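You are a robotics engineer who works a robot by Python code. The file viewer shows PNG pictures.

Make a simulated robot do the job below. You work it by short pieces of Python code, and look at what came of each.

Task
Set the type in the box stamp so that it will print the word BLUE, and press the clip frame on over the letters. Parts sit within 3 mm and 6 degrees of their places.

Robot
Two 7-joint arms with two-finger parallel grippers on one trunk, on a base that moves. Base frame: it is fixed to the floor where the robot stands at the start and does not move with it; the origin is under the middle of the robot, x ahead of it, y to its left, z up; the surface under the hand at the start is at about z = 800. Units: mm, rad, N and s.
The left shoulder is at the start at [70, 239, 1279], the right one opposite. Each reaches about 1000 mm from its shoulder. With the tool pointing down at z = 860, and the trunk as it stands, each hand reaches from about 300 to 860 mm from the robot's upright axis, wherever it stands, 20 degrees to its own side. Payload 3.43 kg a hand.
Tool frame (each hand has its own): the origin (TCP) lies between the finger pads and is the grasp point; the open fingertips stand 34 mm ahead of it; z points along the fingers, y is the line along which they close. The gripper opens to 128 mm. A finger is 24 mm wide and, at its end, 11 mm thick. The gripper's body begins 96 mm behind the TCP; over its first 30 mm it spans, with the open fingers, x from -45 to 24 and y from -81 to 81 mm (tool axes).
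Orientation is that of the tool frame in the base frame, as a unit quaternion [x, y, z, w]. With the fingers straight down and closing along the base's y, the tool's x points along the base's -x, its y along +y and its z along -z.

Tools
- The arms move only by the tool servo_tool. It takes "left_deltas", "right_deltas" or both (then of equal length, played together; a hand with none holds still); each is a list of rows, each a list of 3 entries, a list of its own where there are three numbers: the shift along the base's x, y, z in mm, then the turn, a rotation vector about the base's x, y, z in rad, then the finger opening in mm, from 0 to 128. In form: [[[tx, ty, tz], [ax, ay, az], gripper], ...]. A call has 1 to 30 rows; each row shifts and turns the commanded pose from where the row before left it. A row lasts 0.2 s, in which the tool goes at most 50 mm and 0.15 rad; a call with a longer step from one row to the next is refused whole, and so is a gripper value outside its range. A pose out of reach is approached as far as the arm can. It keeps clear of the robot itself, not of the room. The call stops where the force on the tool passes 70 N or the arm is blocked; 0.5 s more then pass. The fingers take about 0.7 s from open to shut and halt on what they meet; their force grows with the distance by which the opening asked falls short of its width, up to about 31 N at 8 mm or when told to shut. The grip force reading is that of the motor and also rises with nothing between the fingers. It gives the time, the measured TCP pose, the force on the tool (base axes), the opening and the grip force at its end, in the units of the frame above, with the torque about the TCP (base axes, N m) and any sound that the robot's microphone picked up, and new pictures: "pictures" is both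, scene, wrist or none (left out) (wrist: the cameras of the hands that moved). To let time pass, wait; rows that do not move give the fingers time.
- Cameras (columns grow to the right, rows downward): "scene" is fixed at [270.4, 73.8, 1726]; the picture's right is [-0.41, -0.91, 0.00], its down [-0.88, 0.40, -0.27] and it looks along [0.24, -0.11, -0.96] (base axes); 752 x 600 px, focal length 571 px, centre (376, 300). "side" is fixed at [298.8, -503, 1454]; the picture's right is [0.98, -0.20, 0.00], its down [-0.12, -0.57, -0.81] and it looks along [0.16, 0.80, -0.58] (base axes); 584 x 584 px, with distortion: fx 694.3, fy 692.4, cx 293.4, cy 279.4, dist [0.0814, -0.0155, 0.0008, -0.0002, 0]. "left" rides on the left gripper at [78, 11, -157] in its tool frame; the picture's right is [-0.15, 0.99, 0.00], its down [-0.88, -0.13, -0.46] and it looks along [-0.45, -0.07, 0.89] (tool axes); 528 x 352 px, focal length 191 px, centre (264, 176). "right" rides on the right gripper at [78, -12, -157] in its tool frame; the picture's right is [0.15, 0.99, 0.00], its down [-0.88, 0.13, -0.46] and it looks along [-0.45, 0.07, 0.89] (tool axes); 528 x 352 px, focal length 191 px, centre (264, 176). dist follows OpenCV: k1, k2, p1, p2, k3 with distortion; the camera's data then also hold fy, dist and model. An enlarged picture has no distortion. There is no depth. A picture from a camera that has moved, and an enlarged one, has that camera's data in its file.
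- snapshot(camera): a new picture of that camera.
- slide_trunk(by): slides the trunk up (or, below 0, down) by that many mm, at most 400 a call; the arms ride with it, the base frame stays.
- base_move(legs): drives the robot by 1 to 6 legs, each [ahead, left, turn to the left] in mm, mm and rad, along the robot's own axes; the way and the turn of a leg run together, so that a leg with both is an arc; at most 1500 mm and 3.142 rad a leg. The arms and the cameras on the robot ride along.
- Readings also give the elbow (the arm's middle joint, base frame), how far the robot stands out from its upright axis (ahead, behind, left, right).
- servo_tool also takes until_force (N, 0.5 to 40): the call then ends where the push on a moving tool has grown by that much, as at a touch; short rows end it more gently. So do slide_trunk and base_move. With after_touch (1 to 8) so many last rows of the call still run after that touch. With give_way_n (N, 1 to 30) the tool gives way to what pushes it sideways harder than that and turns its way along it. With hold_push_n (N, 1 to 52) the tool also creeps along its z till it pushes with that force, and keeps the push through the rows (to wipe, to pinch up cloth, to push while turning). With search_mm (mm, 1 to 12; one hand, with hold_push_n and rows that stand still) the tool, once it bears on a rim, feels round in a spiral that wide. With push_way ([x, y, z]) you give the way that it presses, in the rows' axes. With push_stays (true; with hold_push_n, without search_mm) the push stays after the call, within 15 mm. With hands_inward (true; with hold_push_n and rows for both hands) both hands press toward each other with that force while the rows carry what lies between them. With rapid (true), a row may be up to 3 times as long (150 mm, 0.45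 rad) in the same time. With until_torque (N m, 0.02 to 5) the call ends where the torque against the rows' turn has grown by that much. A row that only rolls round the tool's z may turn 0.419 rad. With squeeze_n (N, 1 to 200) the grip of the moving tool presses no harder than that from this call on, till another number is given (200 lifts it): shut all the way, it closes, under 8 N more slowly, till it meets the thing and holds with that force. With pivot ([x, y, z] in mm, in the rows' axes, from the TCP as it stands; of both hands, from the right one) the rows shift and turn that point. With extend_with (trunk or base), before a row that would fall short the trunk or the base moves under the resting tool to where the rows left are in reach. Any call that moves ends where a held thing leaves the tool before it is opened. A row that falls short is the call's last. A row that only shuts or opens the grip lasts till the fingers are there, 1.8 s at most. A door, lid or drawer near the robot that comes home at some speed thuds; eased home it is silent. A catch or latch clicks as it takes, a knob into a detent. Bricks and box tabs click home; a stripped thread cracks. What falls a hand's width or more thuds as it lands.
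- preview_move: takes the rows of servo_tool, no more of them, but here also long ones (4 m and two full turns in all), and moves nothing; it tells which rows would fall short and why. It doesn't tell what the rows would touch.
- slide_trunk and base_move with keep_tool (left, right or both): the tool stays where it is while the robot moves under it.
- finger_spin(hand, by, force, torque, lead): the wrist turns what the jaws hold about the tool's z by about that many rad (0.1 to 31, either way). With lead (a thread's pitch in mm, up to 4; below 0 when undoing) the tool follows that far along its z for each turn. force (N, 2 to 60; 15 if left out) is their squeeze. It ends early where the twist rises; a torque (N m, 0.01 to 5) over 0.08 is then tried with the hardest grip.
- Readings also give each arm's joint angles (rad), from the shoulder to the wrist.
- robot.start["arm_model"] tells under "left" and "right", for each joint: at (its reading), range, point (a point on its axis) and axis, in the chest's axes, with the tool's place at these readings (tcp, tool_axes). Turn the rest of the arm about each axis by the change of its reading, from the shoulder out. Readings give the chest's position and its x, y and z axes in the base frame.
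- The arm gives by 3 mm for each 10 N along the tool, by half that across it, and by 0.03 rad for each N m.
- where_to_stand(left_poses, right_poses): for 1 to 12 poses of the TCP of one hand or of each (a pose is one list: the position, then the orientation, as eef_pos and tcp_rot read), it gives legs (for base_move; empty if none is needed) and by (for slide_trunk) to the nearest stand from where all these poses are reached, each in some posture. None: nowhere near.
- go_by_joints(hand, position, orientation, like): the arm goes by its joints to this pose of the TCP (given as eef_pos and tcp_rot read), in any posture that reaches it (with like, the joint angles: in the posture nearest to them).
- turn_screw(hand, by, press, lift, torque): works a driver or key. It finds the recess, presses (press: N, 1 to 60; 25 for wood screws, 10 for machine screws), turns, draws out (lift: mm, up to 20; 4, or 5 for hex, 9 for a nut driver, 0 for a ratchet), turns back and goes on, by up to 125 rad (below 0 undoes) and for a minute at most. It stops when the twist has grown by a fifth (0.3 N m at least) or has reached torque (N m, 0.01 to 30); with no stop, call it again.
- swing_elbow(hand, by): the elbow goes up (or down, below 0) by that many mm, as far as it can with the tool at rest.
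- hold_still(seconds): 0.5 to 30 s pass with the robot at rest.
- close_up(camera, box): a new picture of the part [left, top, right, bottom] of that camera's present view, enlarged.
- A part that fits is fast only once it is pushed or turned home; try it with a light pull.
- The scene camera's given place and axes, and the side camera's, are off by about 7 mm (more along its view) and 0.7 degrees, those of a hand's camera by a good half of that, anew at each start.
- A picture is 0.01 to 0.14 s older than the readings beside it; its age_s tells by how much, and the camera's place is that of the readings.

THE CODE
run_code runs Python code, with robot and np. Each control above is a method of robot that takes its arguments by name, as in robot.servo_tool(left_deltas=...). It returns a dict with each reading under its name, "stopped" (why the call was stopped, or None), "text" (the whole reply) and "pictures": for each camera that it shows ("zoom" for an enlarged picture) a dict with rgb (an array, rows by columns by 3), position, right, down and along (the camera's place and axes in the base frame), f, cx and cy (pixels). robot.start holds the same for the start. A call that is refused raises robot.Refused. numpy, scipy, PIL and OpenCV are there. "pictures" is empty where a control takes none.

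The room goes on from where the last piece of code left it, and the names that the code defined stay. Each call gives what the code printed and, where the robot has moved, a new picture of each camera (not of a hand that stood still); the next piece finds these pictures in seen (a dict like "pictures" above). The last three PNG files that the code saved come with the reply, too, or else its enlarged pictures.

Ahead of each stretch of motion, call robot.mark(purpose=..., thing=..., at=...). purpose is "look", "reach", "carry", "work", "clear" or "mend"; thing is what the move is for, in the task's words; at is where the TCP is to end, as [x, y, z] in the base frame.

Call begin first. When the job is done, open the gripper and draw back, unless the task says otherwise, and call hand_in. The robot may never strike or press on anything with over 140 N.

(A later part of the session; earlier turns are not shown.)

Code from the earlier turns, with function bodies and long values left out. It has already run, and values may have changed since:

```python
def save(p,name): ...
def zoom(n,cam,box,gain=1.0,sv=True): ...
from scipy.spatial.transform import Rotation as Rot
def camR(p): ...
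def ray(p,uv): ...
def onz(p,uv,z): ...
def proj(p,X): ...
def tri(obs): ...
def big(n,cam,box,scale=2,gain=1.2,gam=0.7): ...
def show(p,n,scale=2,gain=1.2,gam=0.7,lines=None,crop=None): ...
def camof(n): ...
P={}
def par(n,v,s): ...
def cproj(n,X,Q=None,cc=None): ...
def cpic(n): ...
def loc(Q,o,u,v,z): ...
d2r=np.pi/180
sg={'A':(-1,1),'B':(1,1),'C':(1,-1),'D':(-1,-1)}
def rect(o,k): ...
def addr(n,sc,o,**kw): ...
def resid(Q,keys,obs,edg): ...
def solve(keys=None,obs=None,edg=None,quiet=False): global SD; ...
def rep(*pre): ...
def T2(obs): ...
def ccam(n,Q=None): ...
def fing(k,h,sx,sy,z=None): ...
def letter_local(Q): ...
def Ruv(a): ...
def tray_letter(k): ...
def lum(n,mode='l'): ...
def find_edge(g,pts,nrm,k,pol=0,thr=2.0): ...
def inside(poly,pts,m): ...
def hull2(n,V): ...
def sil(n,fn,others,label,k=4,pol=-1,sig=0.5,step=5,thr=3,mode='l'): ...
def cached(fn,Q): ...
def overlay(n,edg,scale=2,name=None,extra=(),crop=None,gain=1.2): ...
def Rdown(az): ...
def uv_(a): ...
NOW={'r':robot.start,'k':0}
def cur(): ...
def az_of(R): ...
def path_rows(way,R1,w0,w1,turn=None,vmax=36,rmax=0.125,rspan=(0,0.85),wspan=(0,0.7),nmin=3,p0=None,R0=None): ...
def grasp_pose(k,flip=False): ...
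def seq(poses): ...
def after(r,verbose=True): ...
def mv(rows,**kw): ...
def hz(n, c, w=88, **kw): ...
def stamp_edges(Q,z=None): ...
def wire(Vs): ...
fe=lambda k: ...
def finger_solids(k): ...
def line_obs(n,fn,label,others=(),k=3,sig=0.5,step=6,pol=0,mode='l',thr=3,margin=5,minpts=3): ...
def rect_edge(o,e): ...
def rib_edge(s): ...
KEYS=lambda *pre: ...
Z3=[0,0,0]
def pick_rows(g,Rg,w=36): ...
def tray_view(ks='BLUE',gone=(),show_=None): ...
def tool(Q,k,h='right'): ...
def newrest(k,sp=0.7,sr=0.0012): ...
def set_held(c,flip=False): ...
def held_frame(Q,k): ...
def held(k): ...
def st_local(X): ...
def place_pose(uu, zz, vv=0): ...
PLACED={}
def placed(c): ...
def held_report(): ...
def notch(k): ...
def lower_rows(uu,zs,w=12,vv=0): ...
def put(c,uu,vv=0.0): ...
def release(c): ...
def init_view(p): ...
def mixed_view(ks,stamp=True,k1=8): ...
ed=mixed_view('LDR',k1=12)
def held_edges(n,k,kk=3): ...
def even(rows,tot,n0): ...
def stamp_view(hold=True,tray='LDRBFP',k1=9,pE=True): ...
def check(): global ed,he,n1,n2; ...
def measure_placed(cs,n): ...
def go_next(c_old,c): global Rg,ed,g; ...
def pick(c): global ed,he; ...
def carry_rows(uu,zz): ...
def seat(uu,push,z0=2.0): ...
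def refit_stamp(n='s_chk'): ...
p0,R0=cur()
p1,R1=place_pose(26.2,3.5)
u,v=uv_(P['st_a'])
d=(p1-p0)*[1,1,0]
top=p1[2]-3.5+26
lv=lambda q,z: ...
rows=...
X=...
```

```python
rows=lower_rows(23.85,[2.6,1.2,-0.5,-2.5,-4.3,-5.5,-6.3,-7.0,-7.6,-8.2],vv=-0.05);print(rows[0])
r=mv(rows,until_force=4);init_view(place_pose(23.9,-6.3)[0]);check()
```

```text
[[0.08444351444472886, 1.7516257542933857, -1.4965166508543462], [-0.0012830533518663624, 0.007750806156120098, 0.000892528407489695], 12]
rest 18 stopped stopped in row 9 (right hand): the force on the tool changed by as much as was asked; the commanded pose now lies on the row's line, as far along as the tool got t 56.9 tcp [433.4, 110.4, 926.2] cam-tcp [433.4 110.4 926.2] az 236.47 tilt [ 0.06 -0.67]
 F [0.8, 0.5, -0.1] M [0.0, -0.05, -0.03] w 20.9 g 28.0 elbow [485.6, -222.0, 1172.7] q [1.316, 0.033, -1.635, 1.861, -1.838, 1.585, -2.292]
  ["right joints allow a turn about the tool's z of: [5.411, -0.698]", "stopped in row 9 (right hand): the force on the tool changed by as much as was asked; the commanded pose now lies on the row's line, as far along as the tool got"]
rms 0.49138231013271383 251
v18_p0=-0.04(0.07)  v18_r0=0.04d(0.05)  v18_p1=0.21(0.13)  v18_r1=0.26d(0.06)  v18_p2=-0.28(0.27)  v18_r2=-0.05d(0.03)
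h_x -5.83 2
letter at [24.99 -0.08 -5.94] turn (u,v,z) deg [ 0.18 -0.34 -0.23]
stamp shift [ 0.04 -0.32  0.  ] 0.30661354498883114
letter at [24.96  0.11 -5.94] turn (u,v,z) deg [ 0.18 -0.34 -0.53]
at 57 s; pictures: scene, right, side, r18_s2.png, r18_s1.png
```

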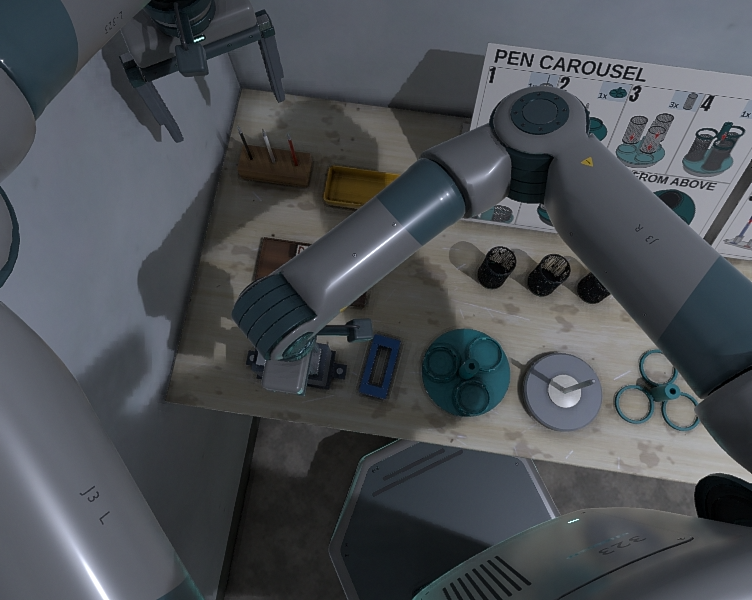

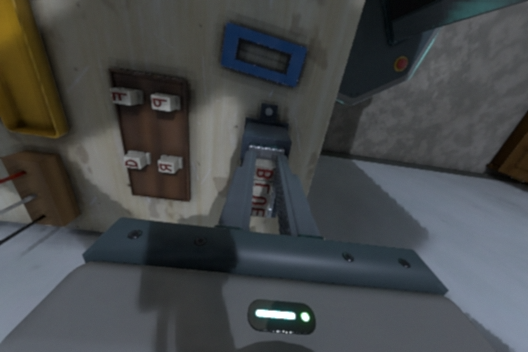

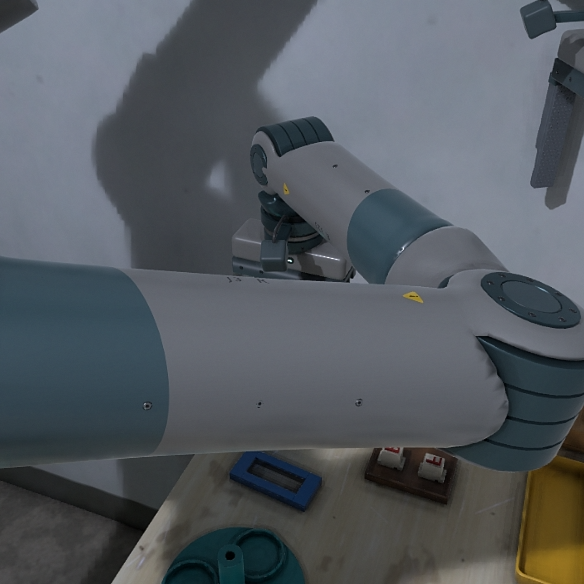

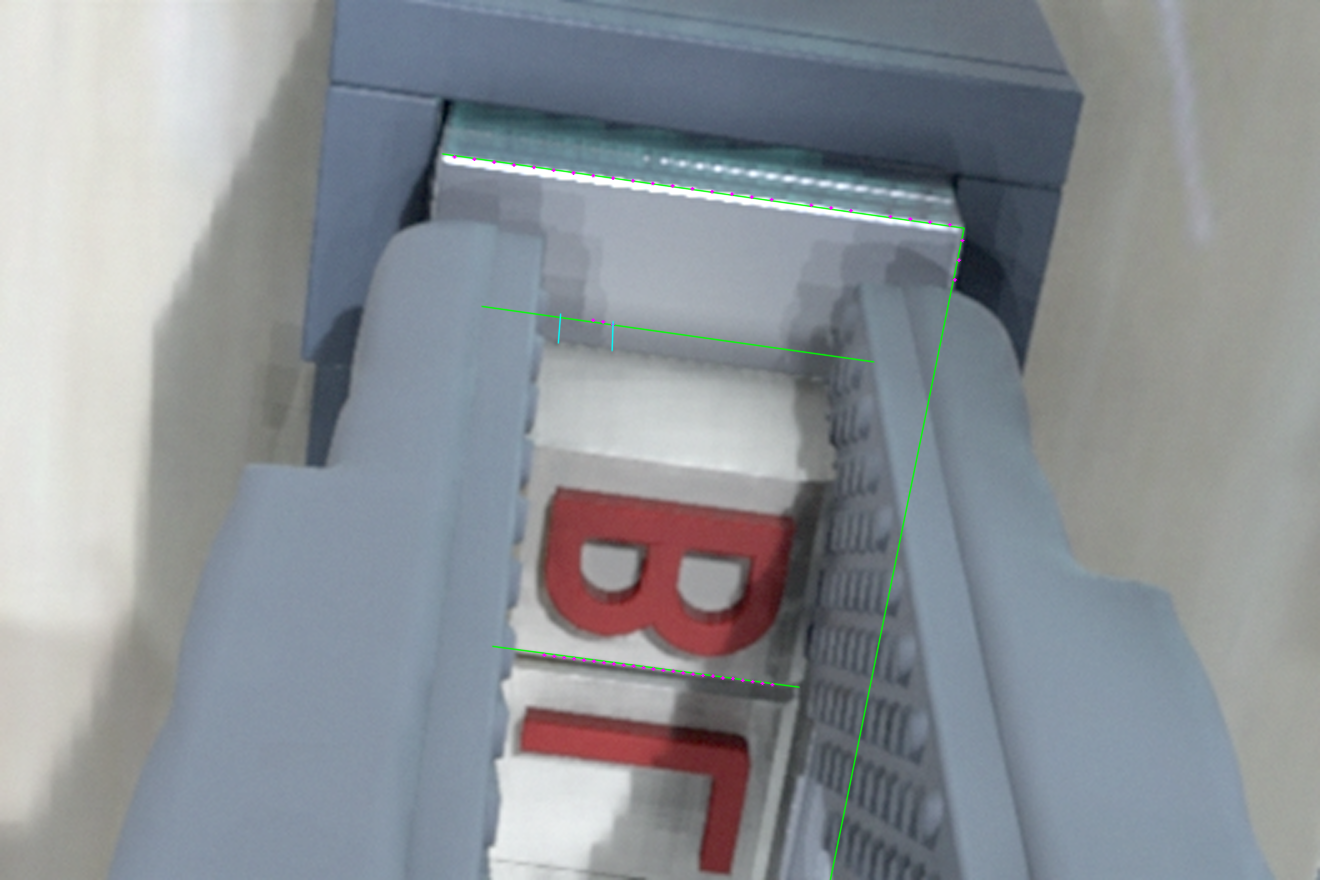

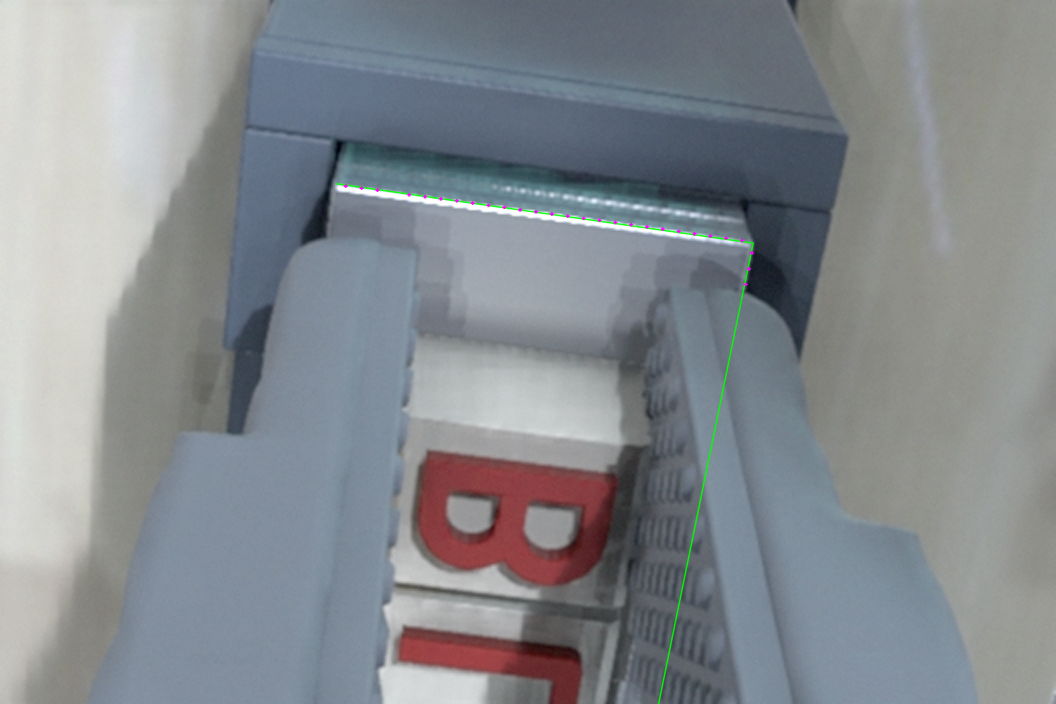

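```python
u,v=uv_(P['st_a'])
r=mv([[(-0.6*u).tolist(),Z3,12],[(-0.5*u).tolist(),Z3,12],[Z3,Z3,12]]);init_view(place_pose(23.8,-6.1)[0]);check()
k=NOW['k'];n=hz(f'r{k}_fr',np.array([P['fr_x'],P['fr_y'],808.]),110)
def rect_edges(o): return [(rect(o,ks[i])(P),rect(o,ks[(i+1)%4])(P)) for ks in('ABCD','abcd') for i in range(4)]
overlay(n,[],2.5,extra=rect_edges('fr'),gain=1.5)
```

```text
rest 19 stopped None t 57.6 tcp [434.5, 111.6, 925.4] cam-tcp [434.5 111.6 925.4] az 236.52 tilt [-0.1  -0.58]
 F [-0.3, -0.2, -0.5] M [0.0, 0.0, 0.01] w 20.9 g 28.0 elbow [485.6, -222.0, 1172.7] q [1.316, 0.033, -1.635, 1.855, -1.836, 1.585, -2.297]
  ["right joints allow a turn about the tool's z of: [5.411, -0.698]"]
rms 0.40622029980913016 244
v19_p0=-0.67(0.14)  v19_r0=-0.10d(0.07)  v19_p1=-0.05(0.15)  v19_r1=0.10d(0.06)  v19_p2=0.94(0.26)  v19_r2=-0.08d(0.03)
h_x -5.77 1
letter at [24.05 -0.19 -5.52] turn (u,v,z) deg [ 0.21 -0.38 -0.17]
stamp shift [0.03 2.7  0.  ] 0.1790667576998248
letter at [24.01 -2.96 -5.52] turn (u,v,z) deg [ 0.21 -0.38 -0.35]
at 58 s; pictures: scene, side, r19_s2.png, r19_s1.png, r19_fr.png
```

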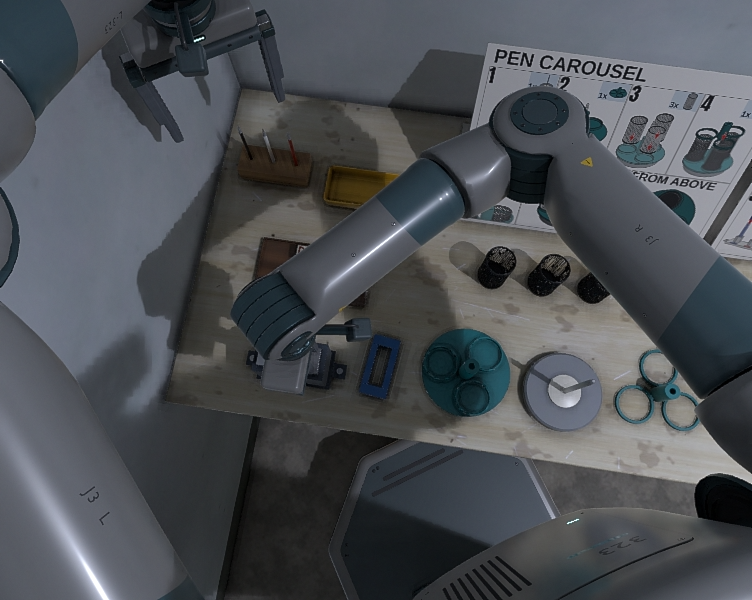

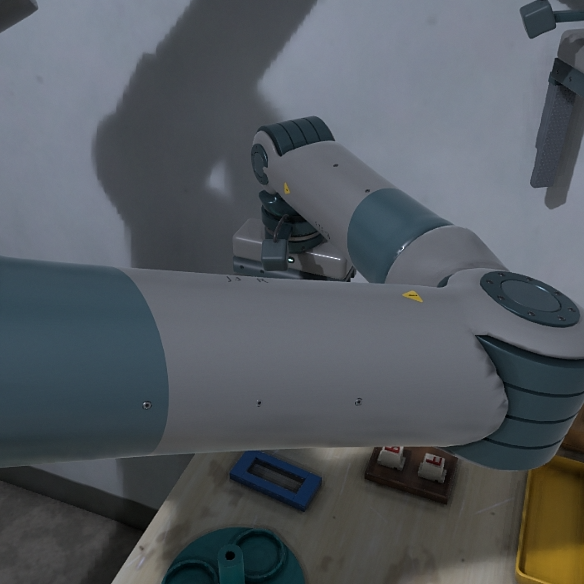

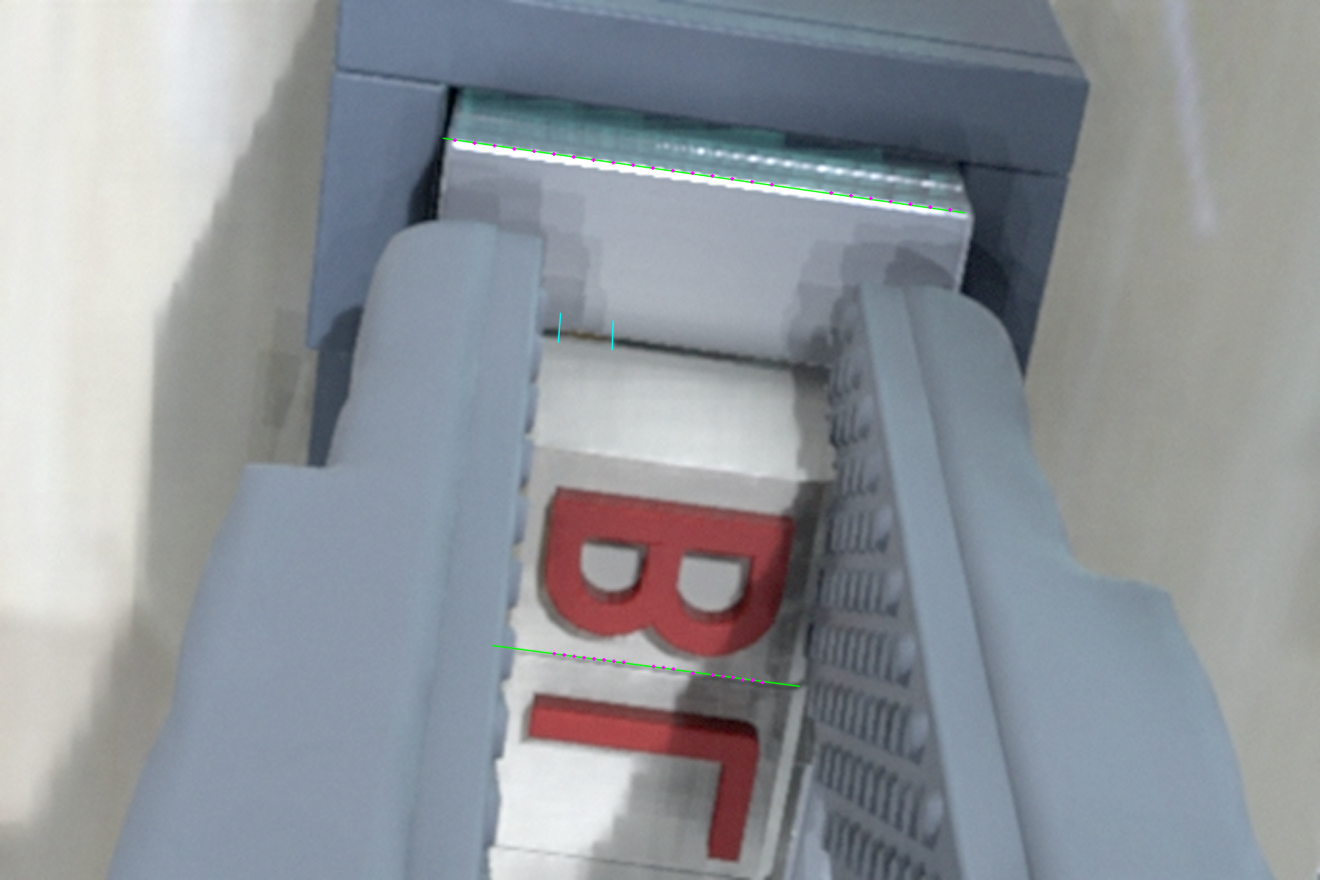

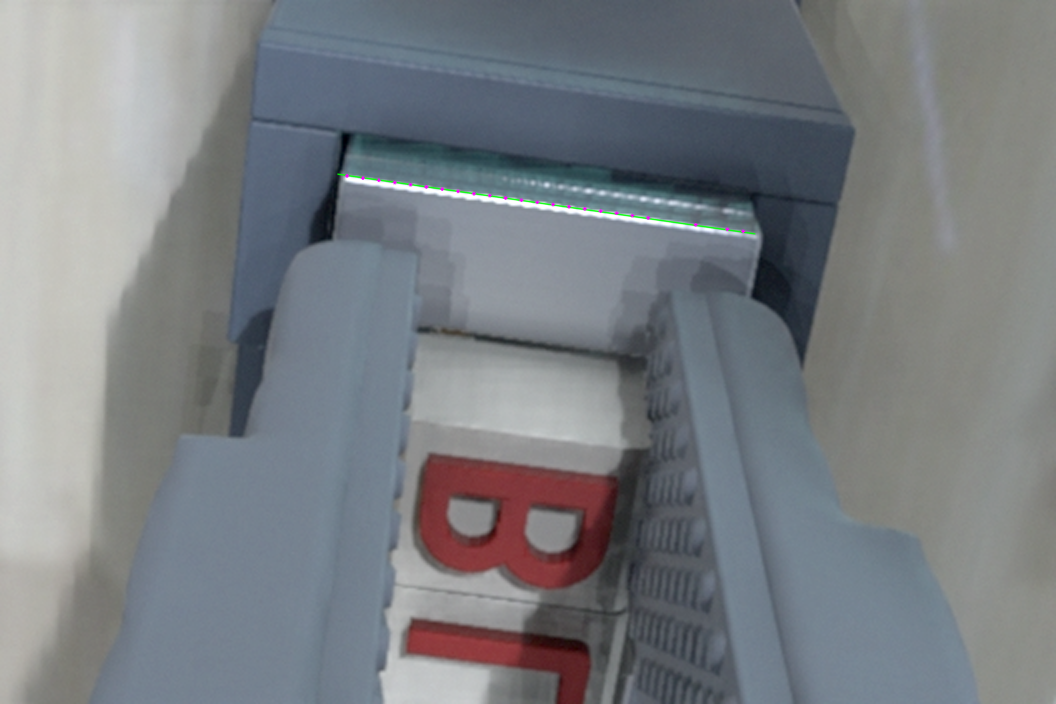

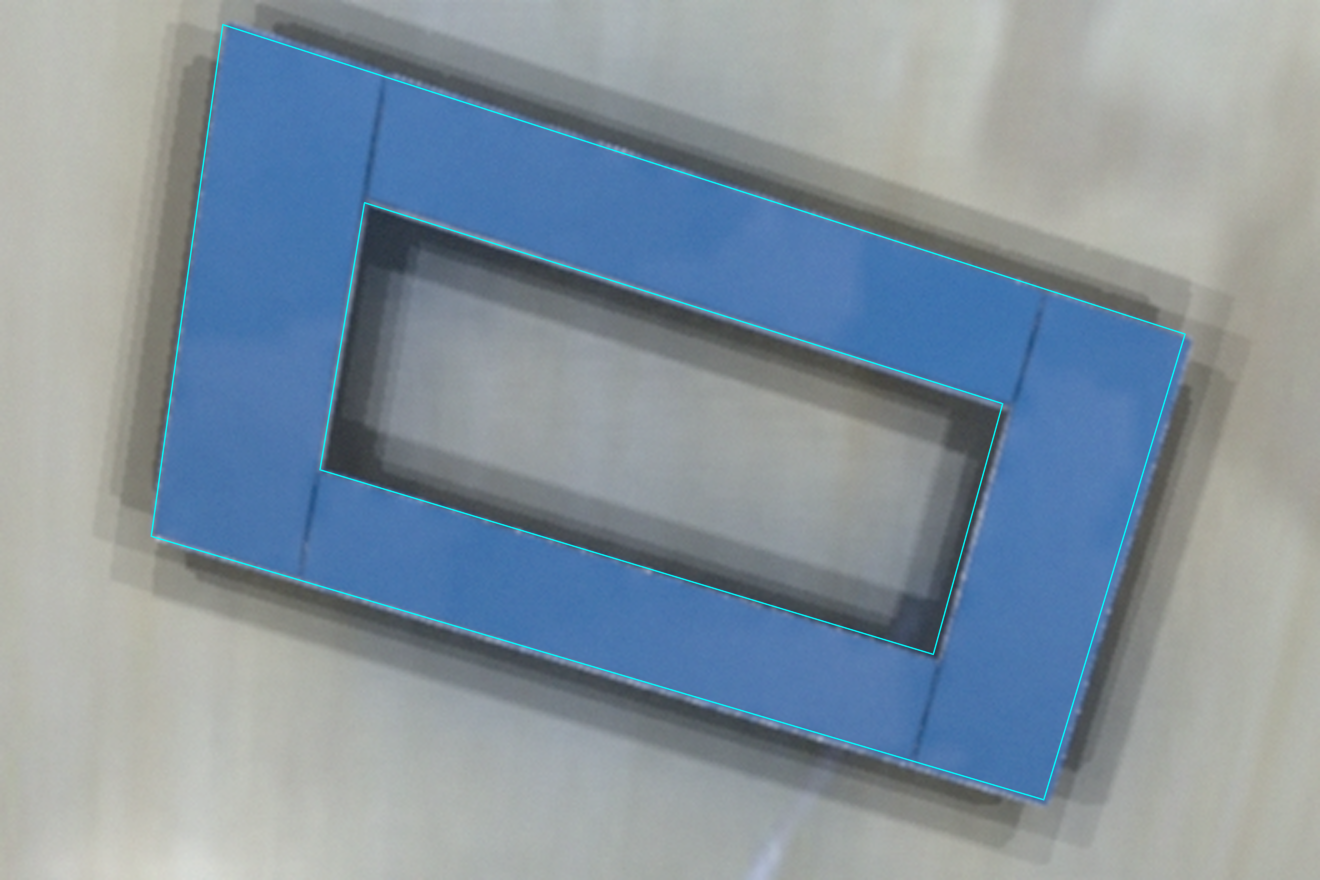

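```python
k=NOW['k'];ef=[]
par('fr_h',10,3)
def fr_bot(e):
    f,g_=rect('fr',e[0]),rect('fr',e[1]);return lambda Q:(f(Q)-[0,0,Q['fr_h']],g_(Q)-[0,0,Q['fr_h']])
for k_ in (4,2.5):
    ef=[]
    for n,es in [(f'r{k}_fr',['AB','BC','CD','DA','ab','bc','cd','da']),('s_frame',['AB','CD','DA','ab','bc','cd']),('r_fr2',['BC','CD','ab','da']),('d_frame',['BC','CD','ab','da'])]:
        for e in es: ef+=line_obs(n,rect_edge('fr',e),'fr'+e,k=k_,sig=0.6,step=10,mode='b')
    for n,es in [('d_frame',['AB','DA']),('r_fr2',['DA','AB'])]:
        for e in es: ef+=line_obs(n,fr_bot(e),'frb'+e,k=k_+2,sig=0.6,step=10,mode='b')
    solve(KEYS('fr',f'v{k}'),[],ef+ed)
rep('fr',f'v{k}');held_report()
overlay('d_frame',ef,2,gain=1.6);overlay('r_fr2',ef,2,gain=1.5);overlay('s_frame',ef,1.5,gain=1.6)
print('table stain',T2([('s_tr2',2,(299,161)),('d_l1',2,(1138,430))]),T2([('s_tr2',2,(527,996)),('l_tr2',2.5,(838,112)),('r_tr2',2.5,(993,351)),('r3_w',2.5,(99,496))]),T2([('s_st2',2,(1189,453)),('r3_w',2.5,(448,125)),('r1_st',2.5,(208,74)),('r7_st',2,(965,456))]))
```

```text
rms 0.5071495380979576 849
rms 0.2576842275559816 835
fr_x=389.85(0.04)  fr_y=12.79(0.04)  fr_a=-129.90d(0.06)  fr_z=810.29(0.12)  fr_L=49.13(0.05)  fr_W=22.06(0.04)  fr_l=33.47(0.05)  fr_w=11.71(0.04)  fr_h=10.13(0.20)
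v19_p0=-0.49(0.11)  v19_r0=-0.10d(0.07)  v19_p1=-0.13(0.14)  v19_r1=0.12d(0.05)  v19_p2=0.72(0.19)  v19_r2=-0.06d(0.02)
letter at [24.02 -0.   -5.75] turn (u,v,z) deg [ 0.19 -0.4  -0.14]
table stain (array([677.11,  85.01, 800.1 ]), [0.2, 0.2]) (array([546.71, 102.32, 798.84]), [1.0, 0.2, 0.5, 0.8]) (array([462.67,  74.65, 799.86]), [0.4, 0.2, 0.2, 0.4])
at 58 s; pictures: d_frame.png, r_fr2.png, s_frame.png
```

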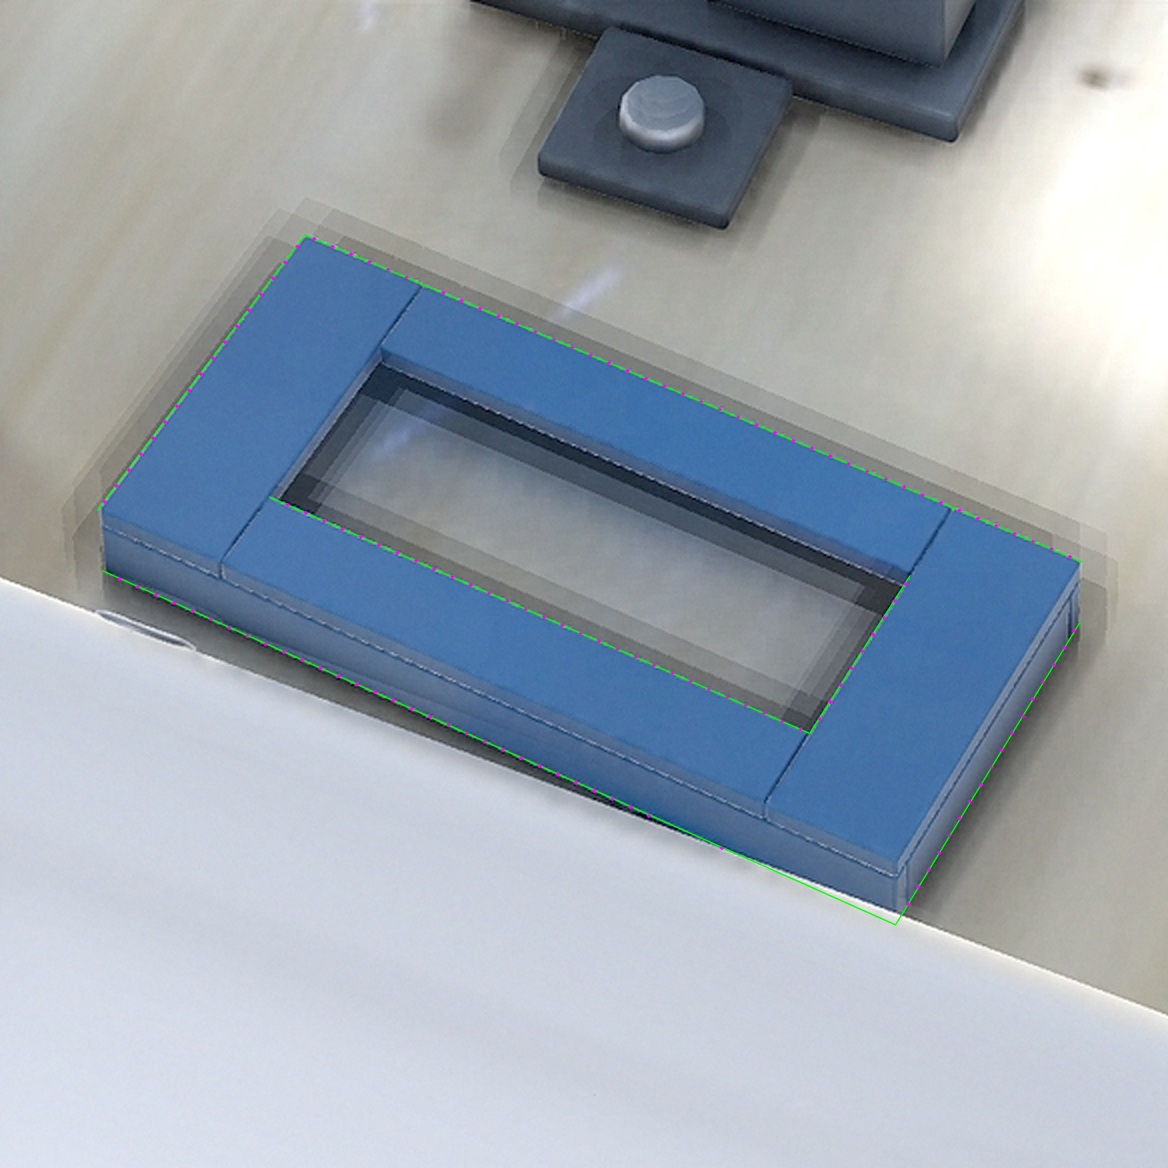

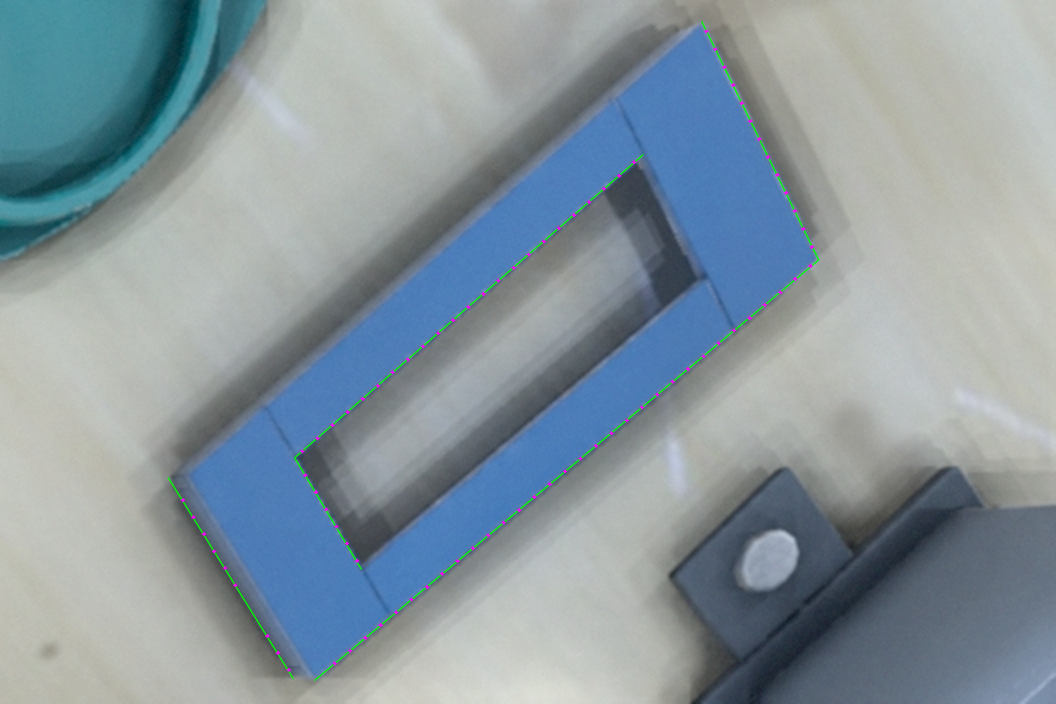

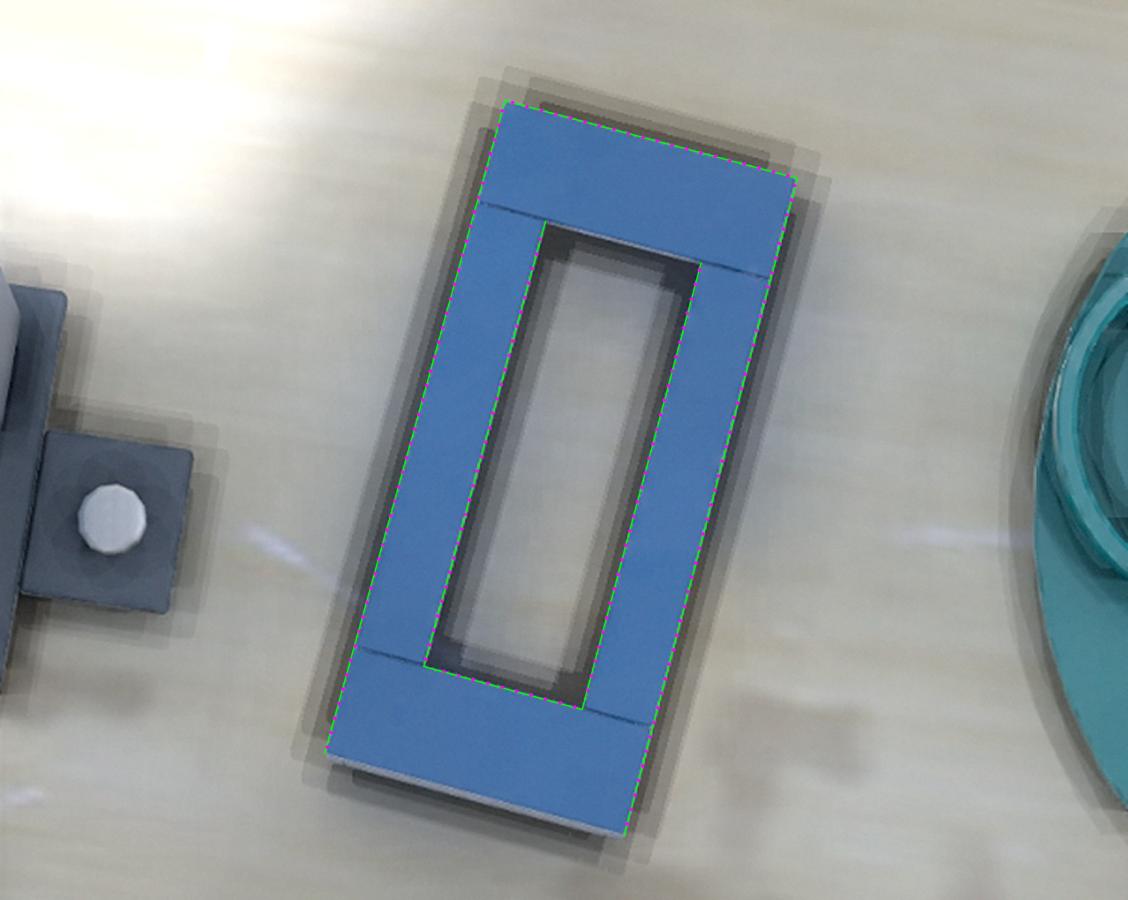

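```python
put('B',23.8,0.0)
gf=np.array([P['fr_x'],P['fr_y'],800.1+2.0+34]);Rf=Rdown(P['fr_a']-np.pi/2);print(gf,az_of(Rf)/d2r)
p0,R0=cur();up=p0+[0,0,28];d=(gf-up)*[1,1,0]
rows=path_rows([up+d*.15+[0,0,4],up+d*.6+[0,0,-8],lv(up+d*.93,905),gf+[0,0,22]],Rf,36,58,vmax=30,rmax=0.147,rspan=(0,.92),wspan=(.2,.8),p0=up,R0=R0)
print(len(rows),robot.preview_move(right_deltas=[[[0,0,28],Z3,36]]+rows)['text'])
r=robot.servo_tool(right_deltas=release('B'));print(r['stopped'],r['right_force'],r['right_width'])
assert r['stopped'] is None
robot.mark(purpose='reach',thing='clip frame',at=gf.tolist())
r=mv(rows);init_view(gf+[0,0,22])
k=NOW['k'];n=hz(f'r{k}_fr',np.array([P['fr_x'],P['fr_y'],808.]),150)
overlay(n,[],2.5,extra=rect_edges('fr')+fe(k),gain=1.5)
big('s_chk','scene',[228,305,354,405],scale=1.5);
```

```text
[389.85  12.79 836.1 ] 140.1045702999481
16 every row is in reach
None [-0.4, -0.2, -0.2] 36.1
rest 20 stopped None t 64.0 tcp [388.8, 12.0, 857.7] cam-tcp [388.8  12.  857.7] az 140.21 tilt [-0.08 -0.25]
 F [0.3, -0.8, 0.6] M [0.02, 0.02, 0.03] w 58.0 g 0.1 elbow [434.5, -320.9, 1070.2] q [1.044, 0.265, -1.578, 2.101, -2.089, 1.703, -0.644]
  ["right joints allow a turn about the tool's z of: [3.84, -2.618]"]
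at 64 s; pictures: scene, right, side, r20_fr.png, s_chk.png
```

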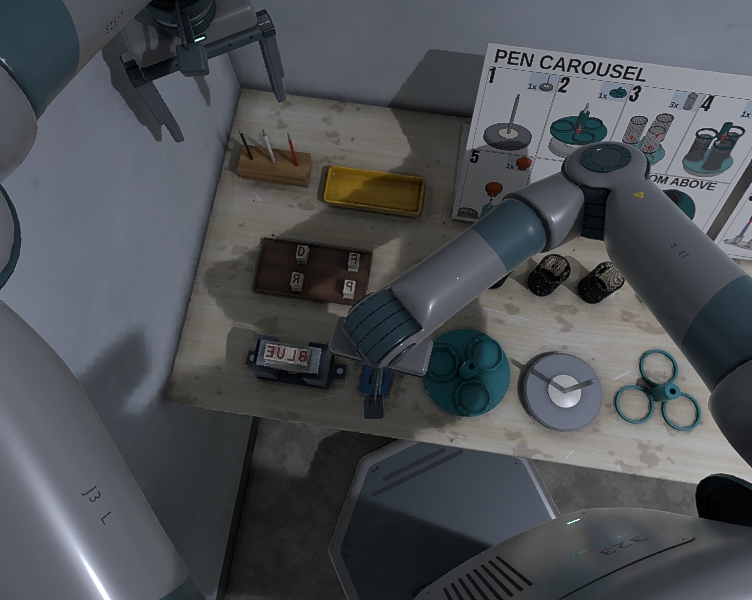

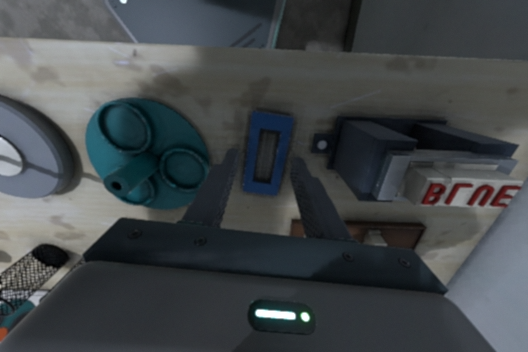

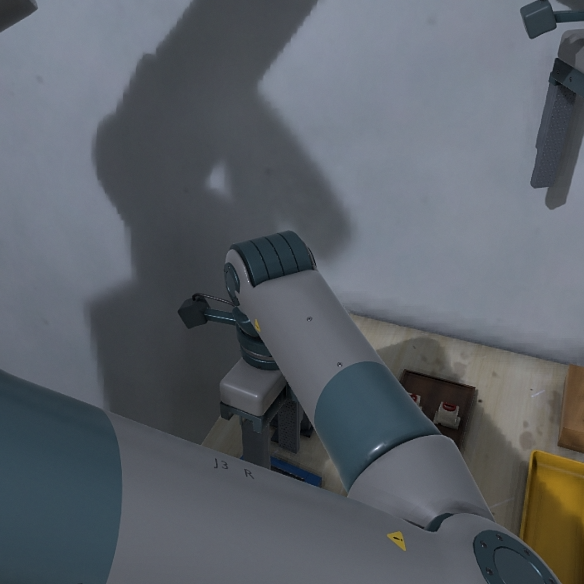

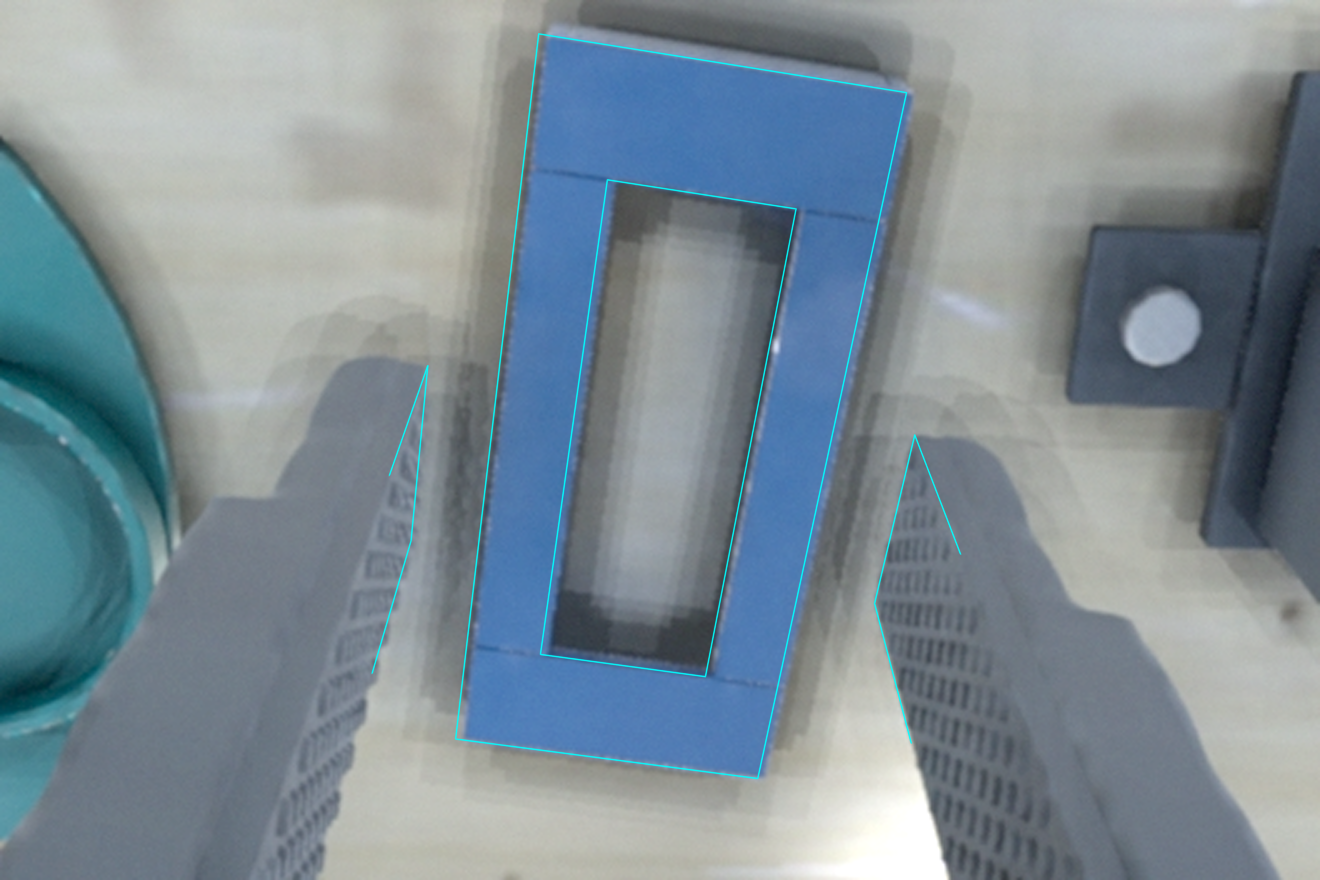

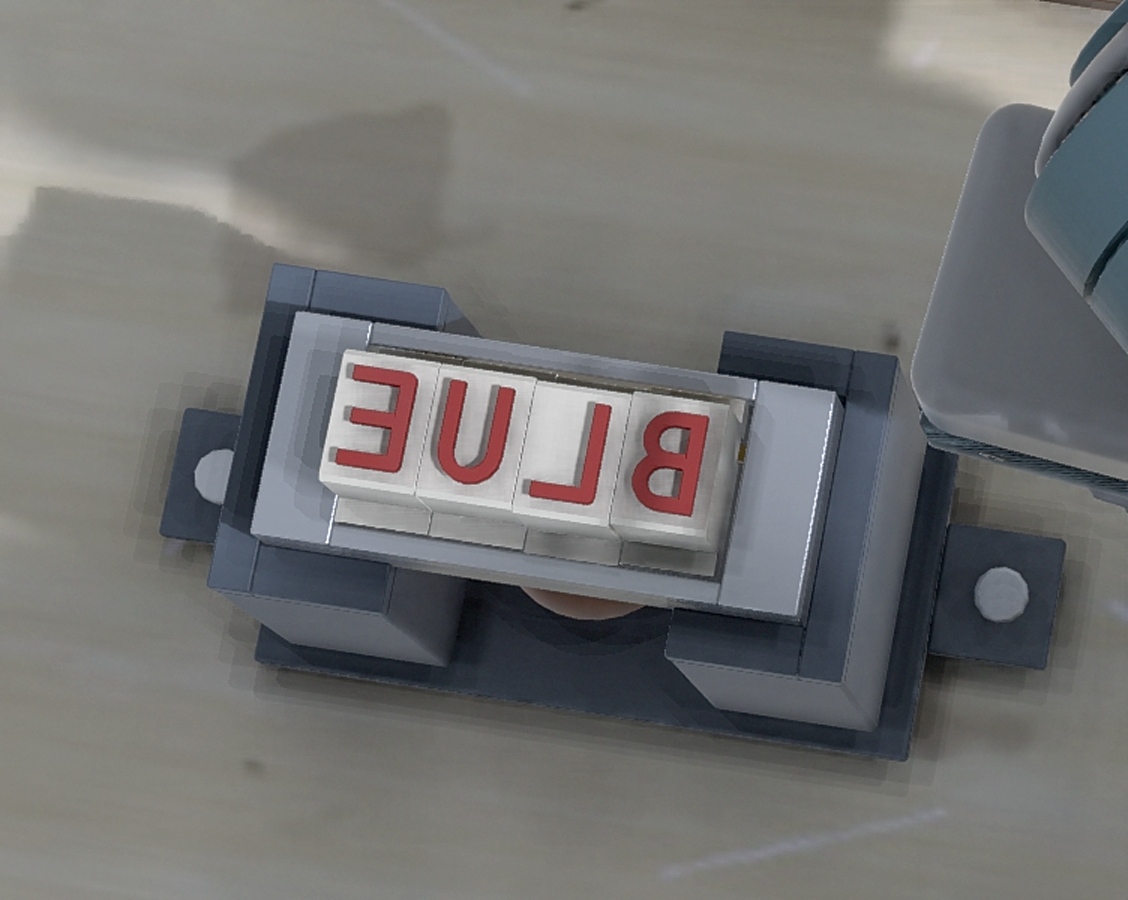

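```python
refit_stamp()
k=NOW['k'];n=f'r{k}_fr';ns=hz(f'r{k}_st',loc(P,'st',20,0,P['st_z']),150)
def frame_on_table(n,k,kk):
    e=[]
    for q in ['AB','CD','DA','ab','cd','bc']: e+=line_obs(n,rect_edge('fr',q),'fr'+q,finger_solids(k),k=kk,sig=0.6,step=10,mode='b')
    return e+line_obs(n,fr_bot('BC'),'frb',finger_solids(k),k=kk,sig=0.8,step=10,mode='b')
for kk in (6,2.5):
    ef=frame_on_table(n,k,kk);solve(KEYS(f'v{k}'),[],ef)
rep(f'v{k}');print(cur()[0],gf,az_of(cur()[1])/d2r,cur()[1][:2,2]/d2r)
overlay(n,ef,2,gain=1.5);overlay(ns,[],2,extra=stamp_edges(P)+[e for c in PLACED for e in wire(placed(c)(P)[:1])],gain=1.3)
```

```text
stamp shift [ 0.5  -0.34  0.  ] 0.015811731767555712 -33.38960156730613
E 3 -24.63 0.08
U 0 -8.65 0.15
L 0 7.30 -0.30
B 0 23.80 0.00
rms 0.7217951301894756 125
rms 0.10464843207428517 113
v20_p0=0.48(0.17)  v20_r0=0.00d(0.07)  v20_p1=0.01(0.13)  v20_r1=-0.00d(0.07)  v20_p2=0.35(0.42)  v20_r2=-0.01d(0.06)
[389.28  12.01 858.05] [389.85  12.79 836.1 ] 140.20000384973784 [-0.07 -0.25]
at 64 s; pictures: s_chk.png, r20_fr.png, r20_st.png
```

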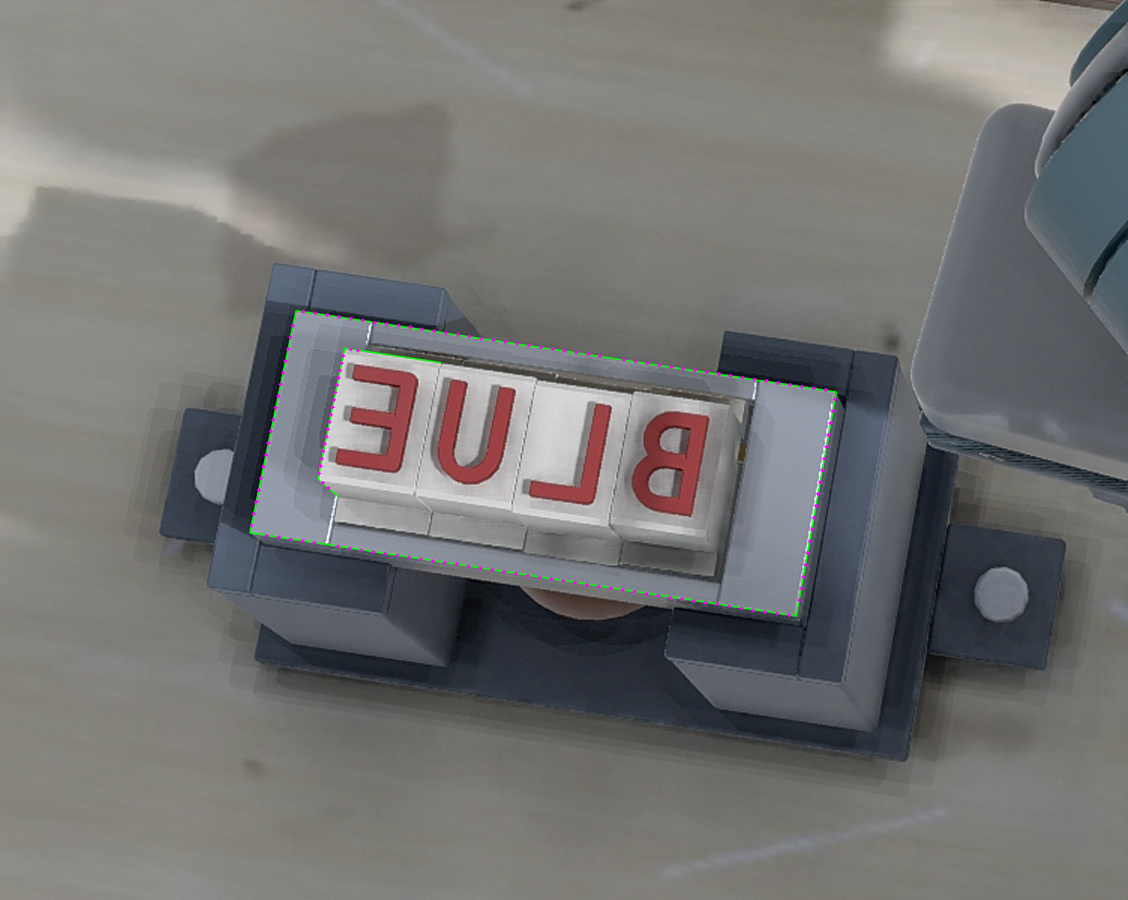

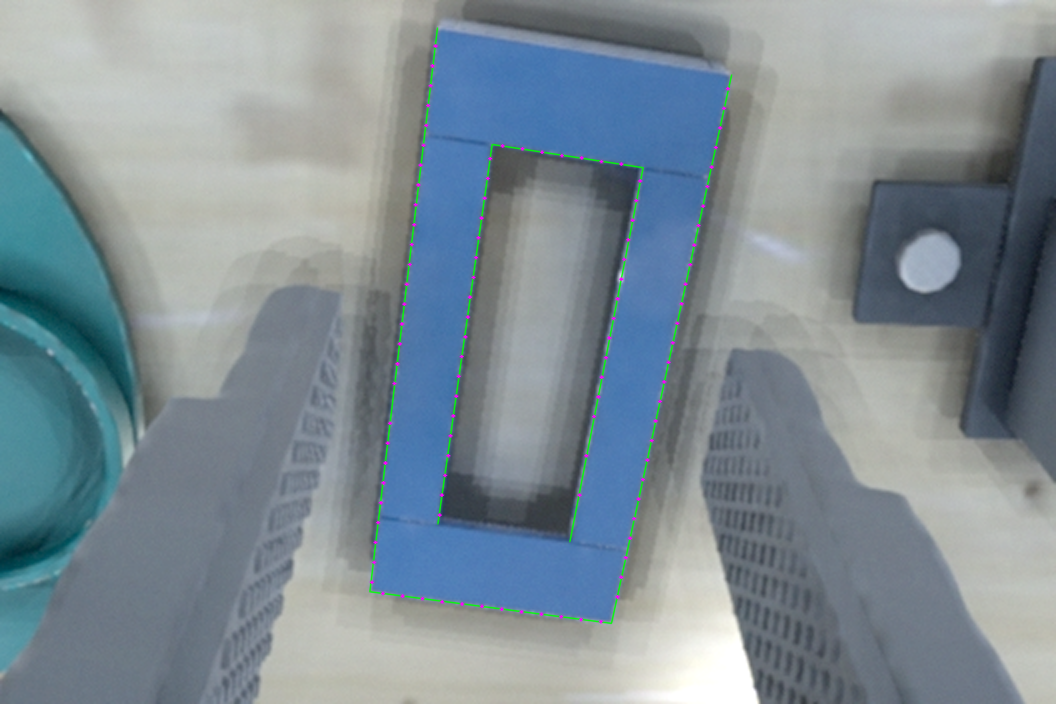

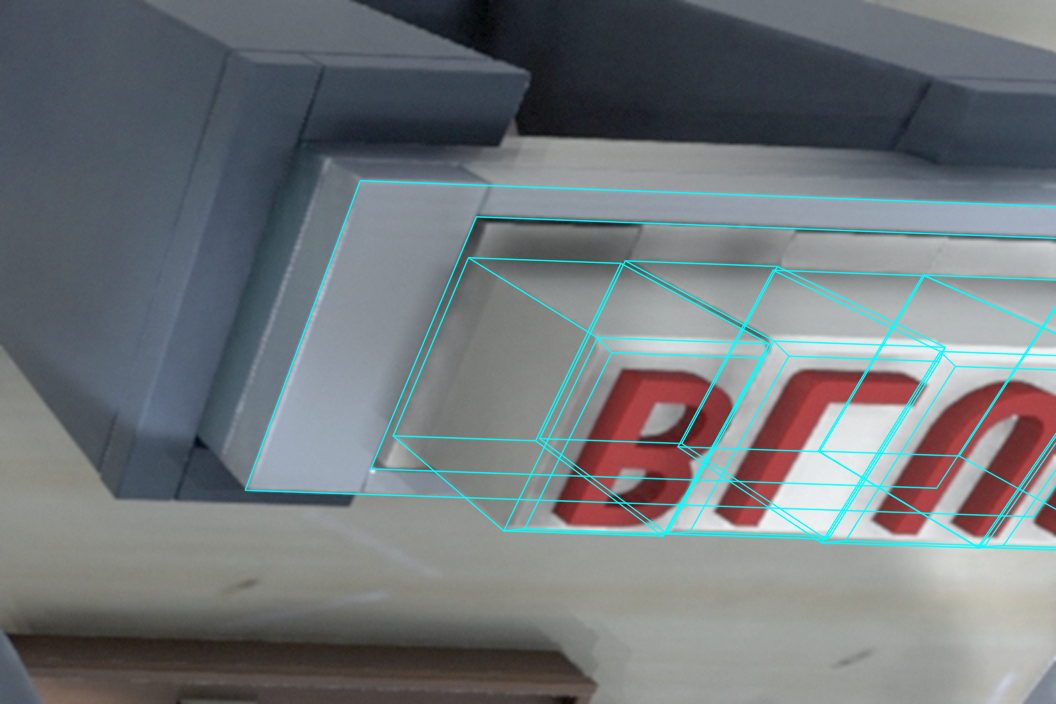

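```python
rows=path_rows([gf],Rf,58,58,vmax=8,rspan=(0,.6))+[[Z3,Z3,58],[Z3,Z3,32],[Z3,Z3,32]]
r=mv(rows);init_view(gf);k=NOW['k']
n=hz(f'r{k}_fr',(266,158),160);ns=hz(f'r{k}_st',loc(P,'st',30,0,P['st_z']-10),150)
# the frame in the tool frame: origin at the middle of its top
for nm,v_,s in [('f_x',0,1.5),('f_y',0,.3),('f_z',836.1-P['fr_z'],1.0),('f_r0',0,.004),('f_r1',0,.006),('f_r2',0,.004)]: par(nm,v_,s)
def frame_frame(Q,k):
    o,R=tool(Q,k);return o+R@np.array([Q['f_x'],Q['f_y'],Q['f_z']]),R@Rot.from_rotvec([Q['f_r0'],Q['f_r1'],Q['f_r2']]).as_matrix()@np.diag([1.,-1,-1])
def hf_edge(k,e,dz=0):
    def f(Q):
        o,R=frame_frame(Q,k);out=[]
        for c in e:
            su,sv=sg[c.upper()];L,W=(Q['fr_L'],Q['fr_W']) if c.isupper() else (Q['fr_l'],Q['fr_w']);out.append(o+R@np.array([su*L,sv*W,-dz*Q['fr_h']]))
        return out
    return f
def held_frame_edges(n,k,kk):
    e=[]
    for q in ['AB','CD','DA','ab','cd','bc']: e+=line_obs(n,hf_edge(k,q),'hf'+q,finger_solids(k),k=kk,sig=0.5,step=8,mode='b')
    return e+line_obs(n,hf_edge(k,'BC',1),'hfb',finger_solids(k),k=kk,sig=0.8,step=8,mode='b')
for kk in (7,2.5):
    ef=held_frame_edges(n,k,kk);solve(KEYS('f'),[],ef)
rep('f');print('tool tilt',cur()[1][:2,2]/d2r,'frame up',frame_frame(P,k)[1][:2,2]/d2r,frame_frame(P,k)[0])
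overlay(n,ef,2.5,gain=1.5,extra=fe(k))
```

```text
rest 21 stopped None t 65.8 tcp [391.6, 12.1, 836.8] cam-tcp [391.6  12.1 836.8] az 140.17 tilt [0.55 0.05]
 F [-0.3, 0.2, -0.6] M [0.03, -0.01, 0.01] w 43.2 g 31.2 elbow [428.5, -319.3, 1061.1] q [1.021, 0.269, -1.606, 2.072, -2.138, 1.669, -0.663]
  ["right joints allow a turn about the tool's z of: [3.84, -2.793]"]
rms 0.9012645684404252 119
rms 0.1660405001390314 111
f_x=0.33(0.17)  f_y=0.11(0.06)  f_z=26.13(0.39)  f_r0=0.01d(0.22)  f_r1=0.20d(0.24)  f_r2=0.02d(0.11)
tool tilt [0.55 0.05] frame up [-0.39 -0.17] [389.92  13.11 809.97]
at 66 s; pictures: scene, right, side, r21_fr.png
```

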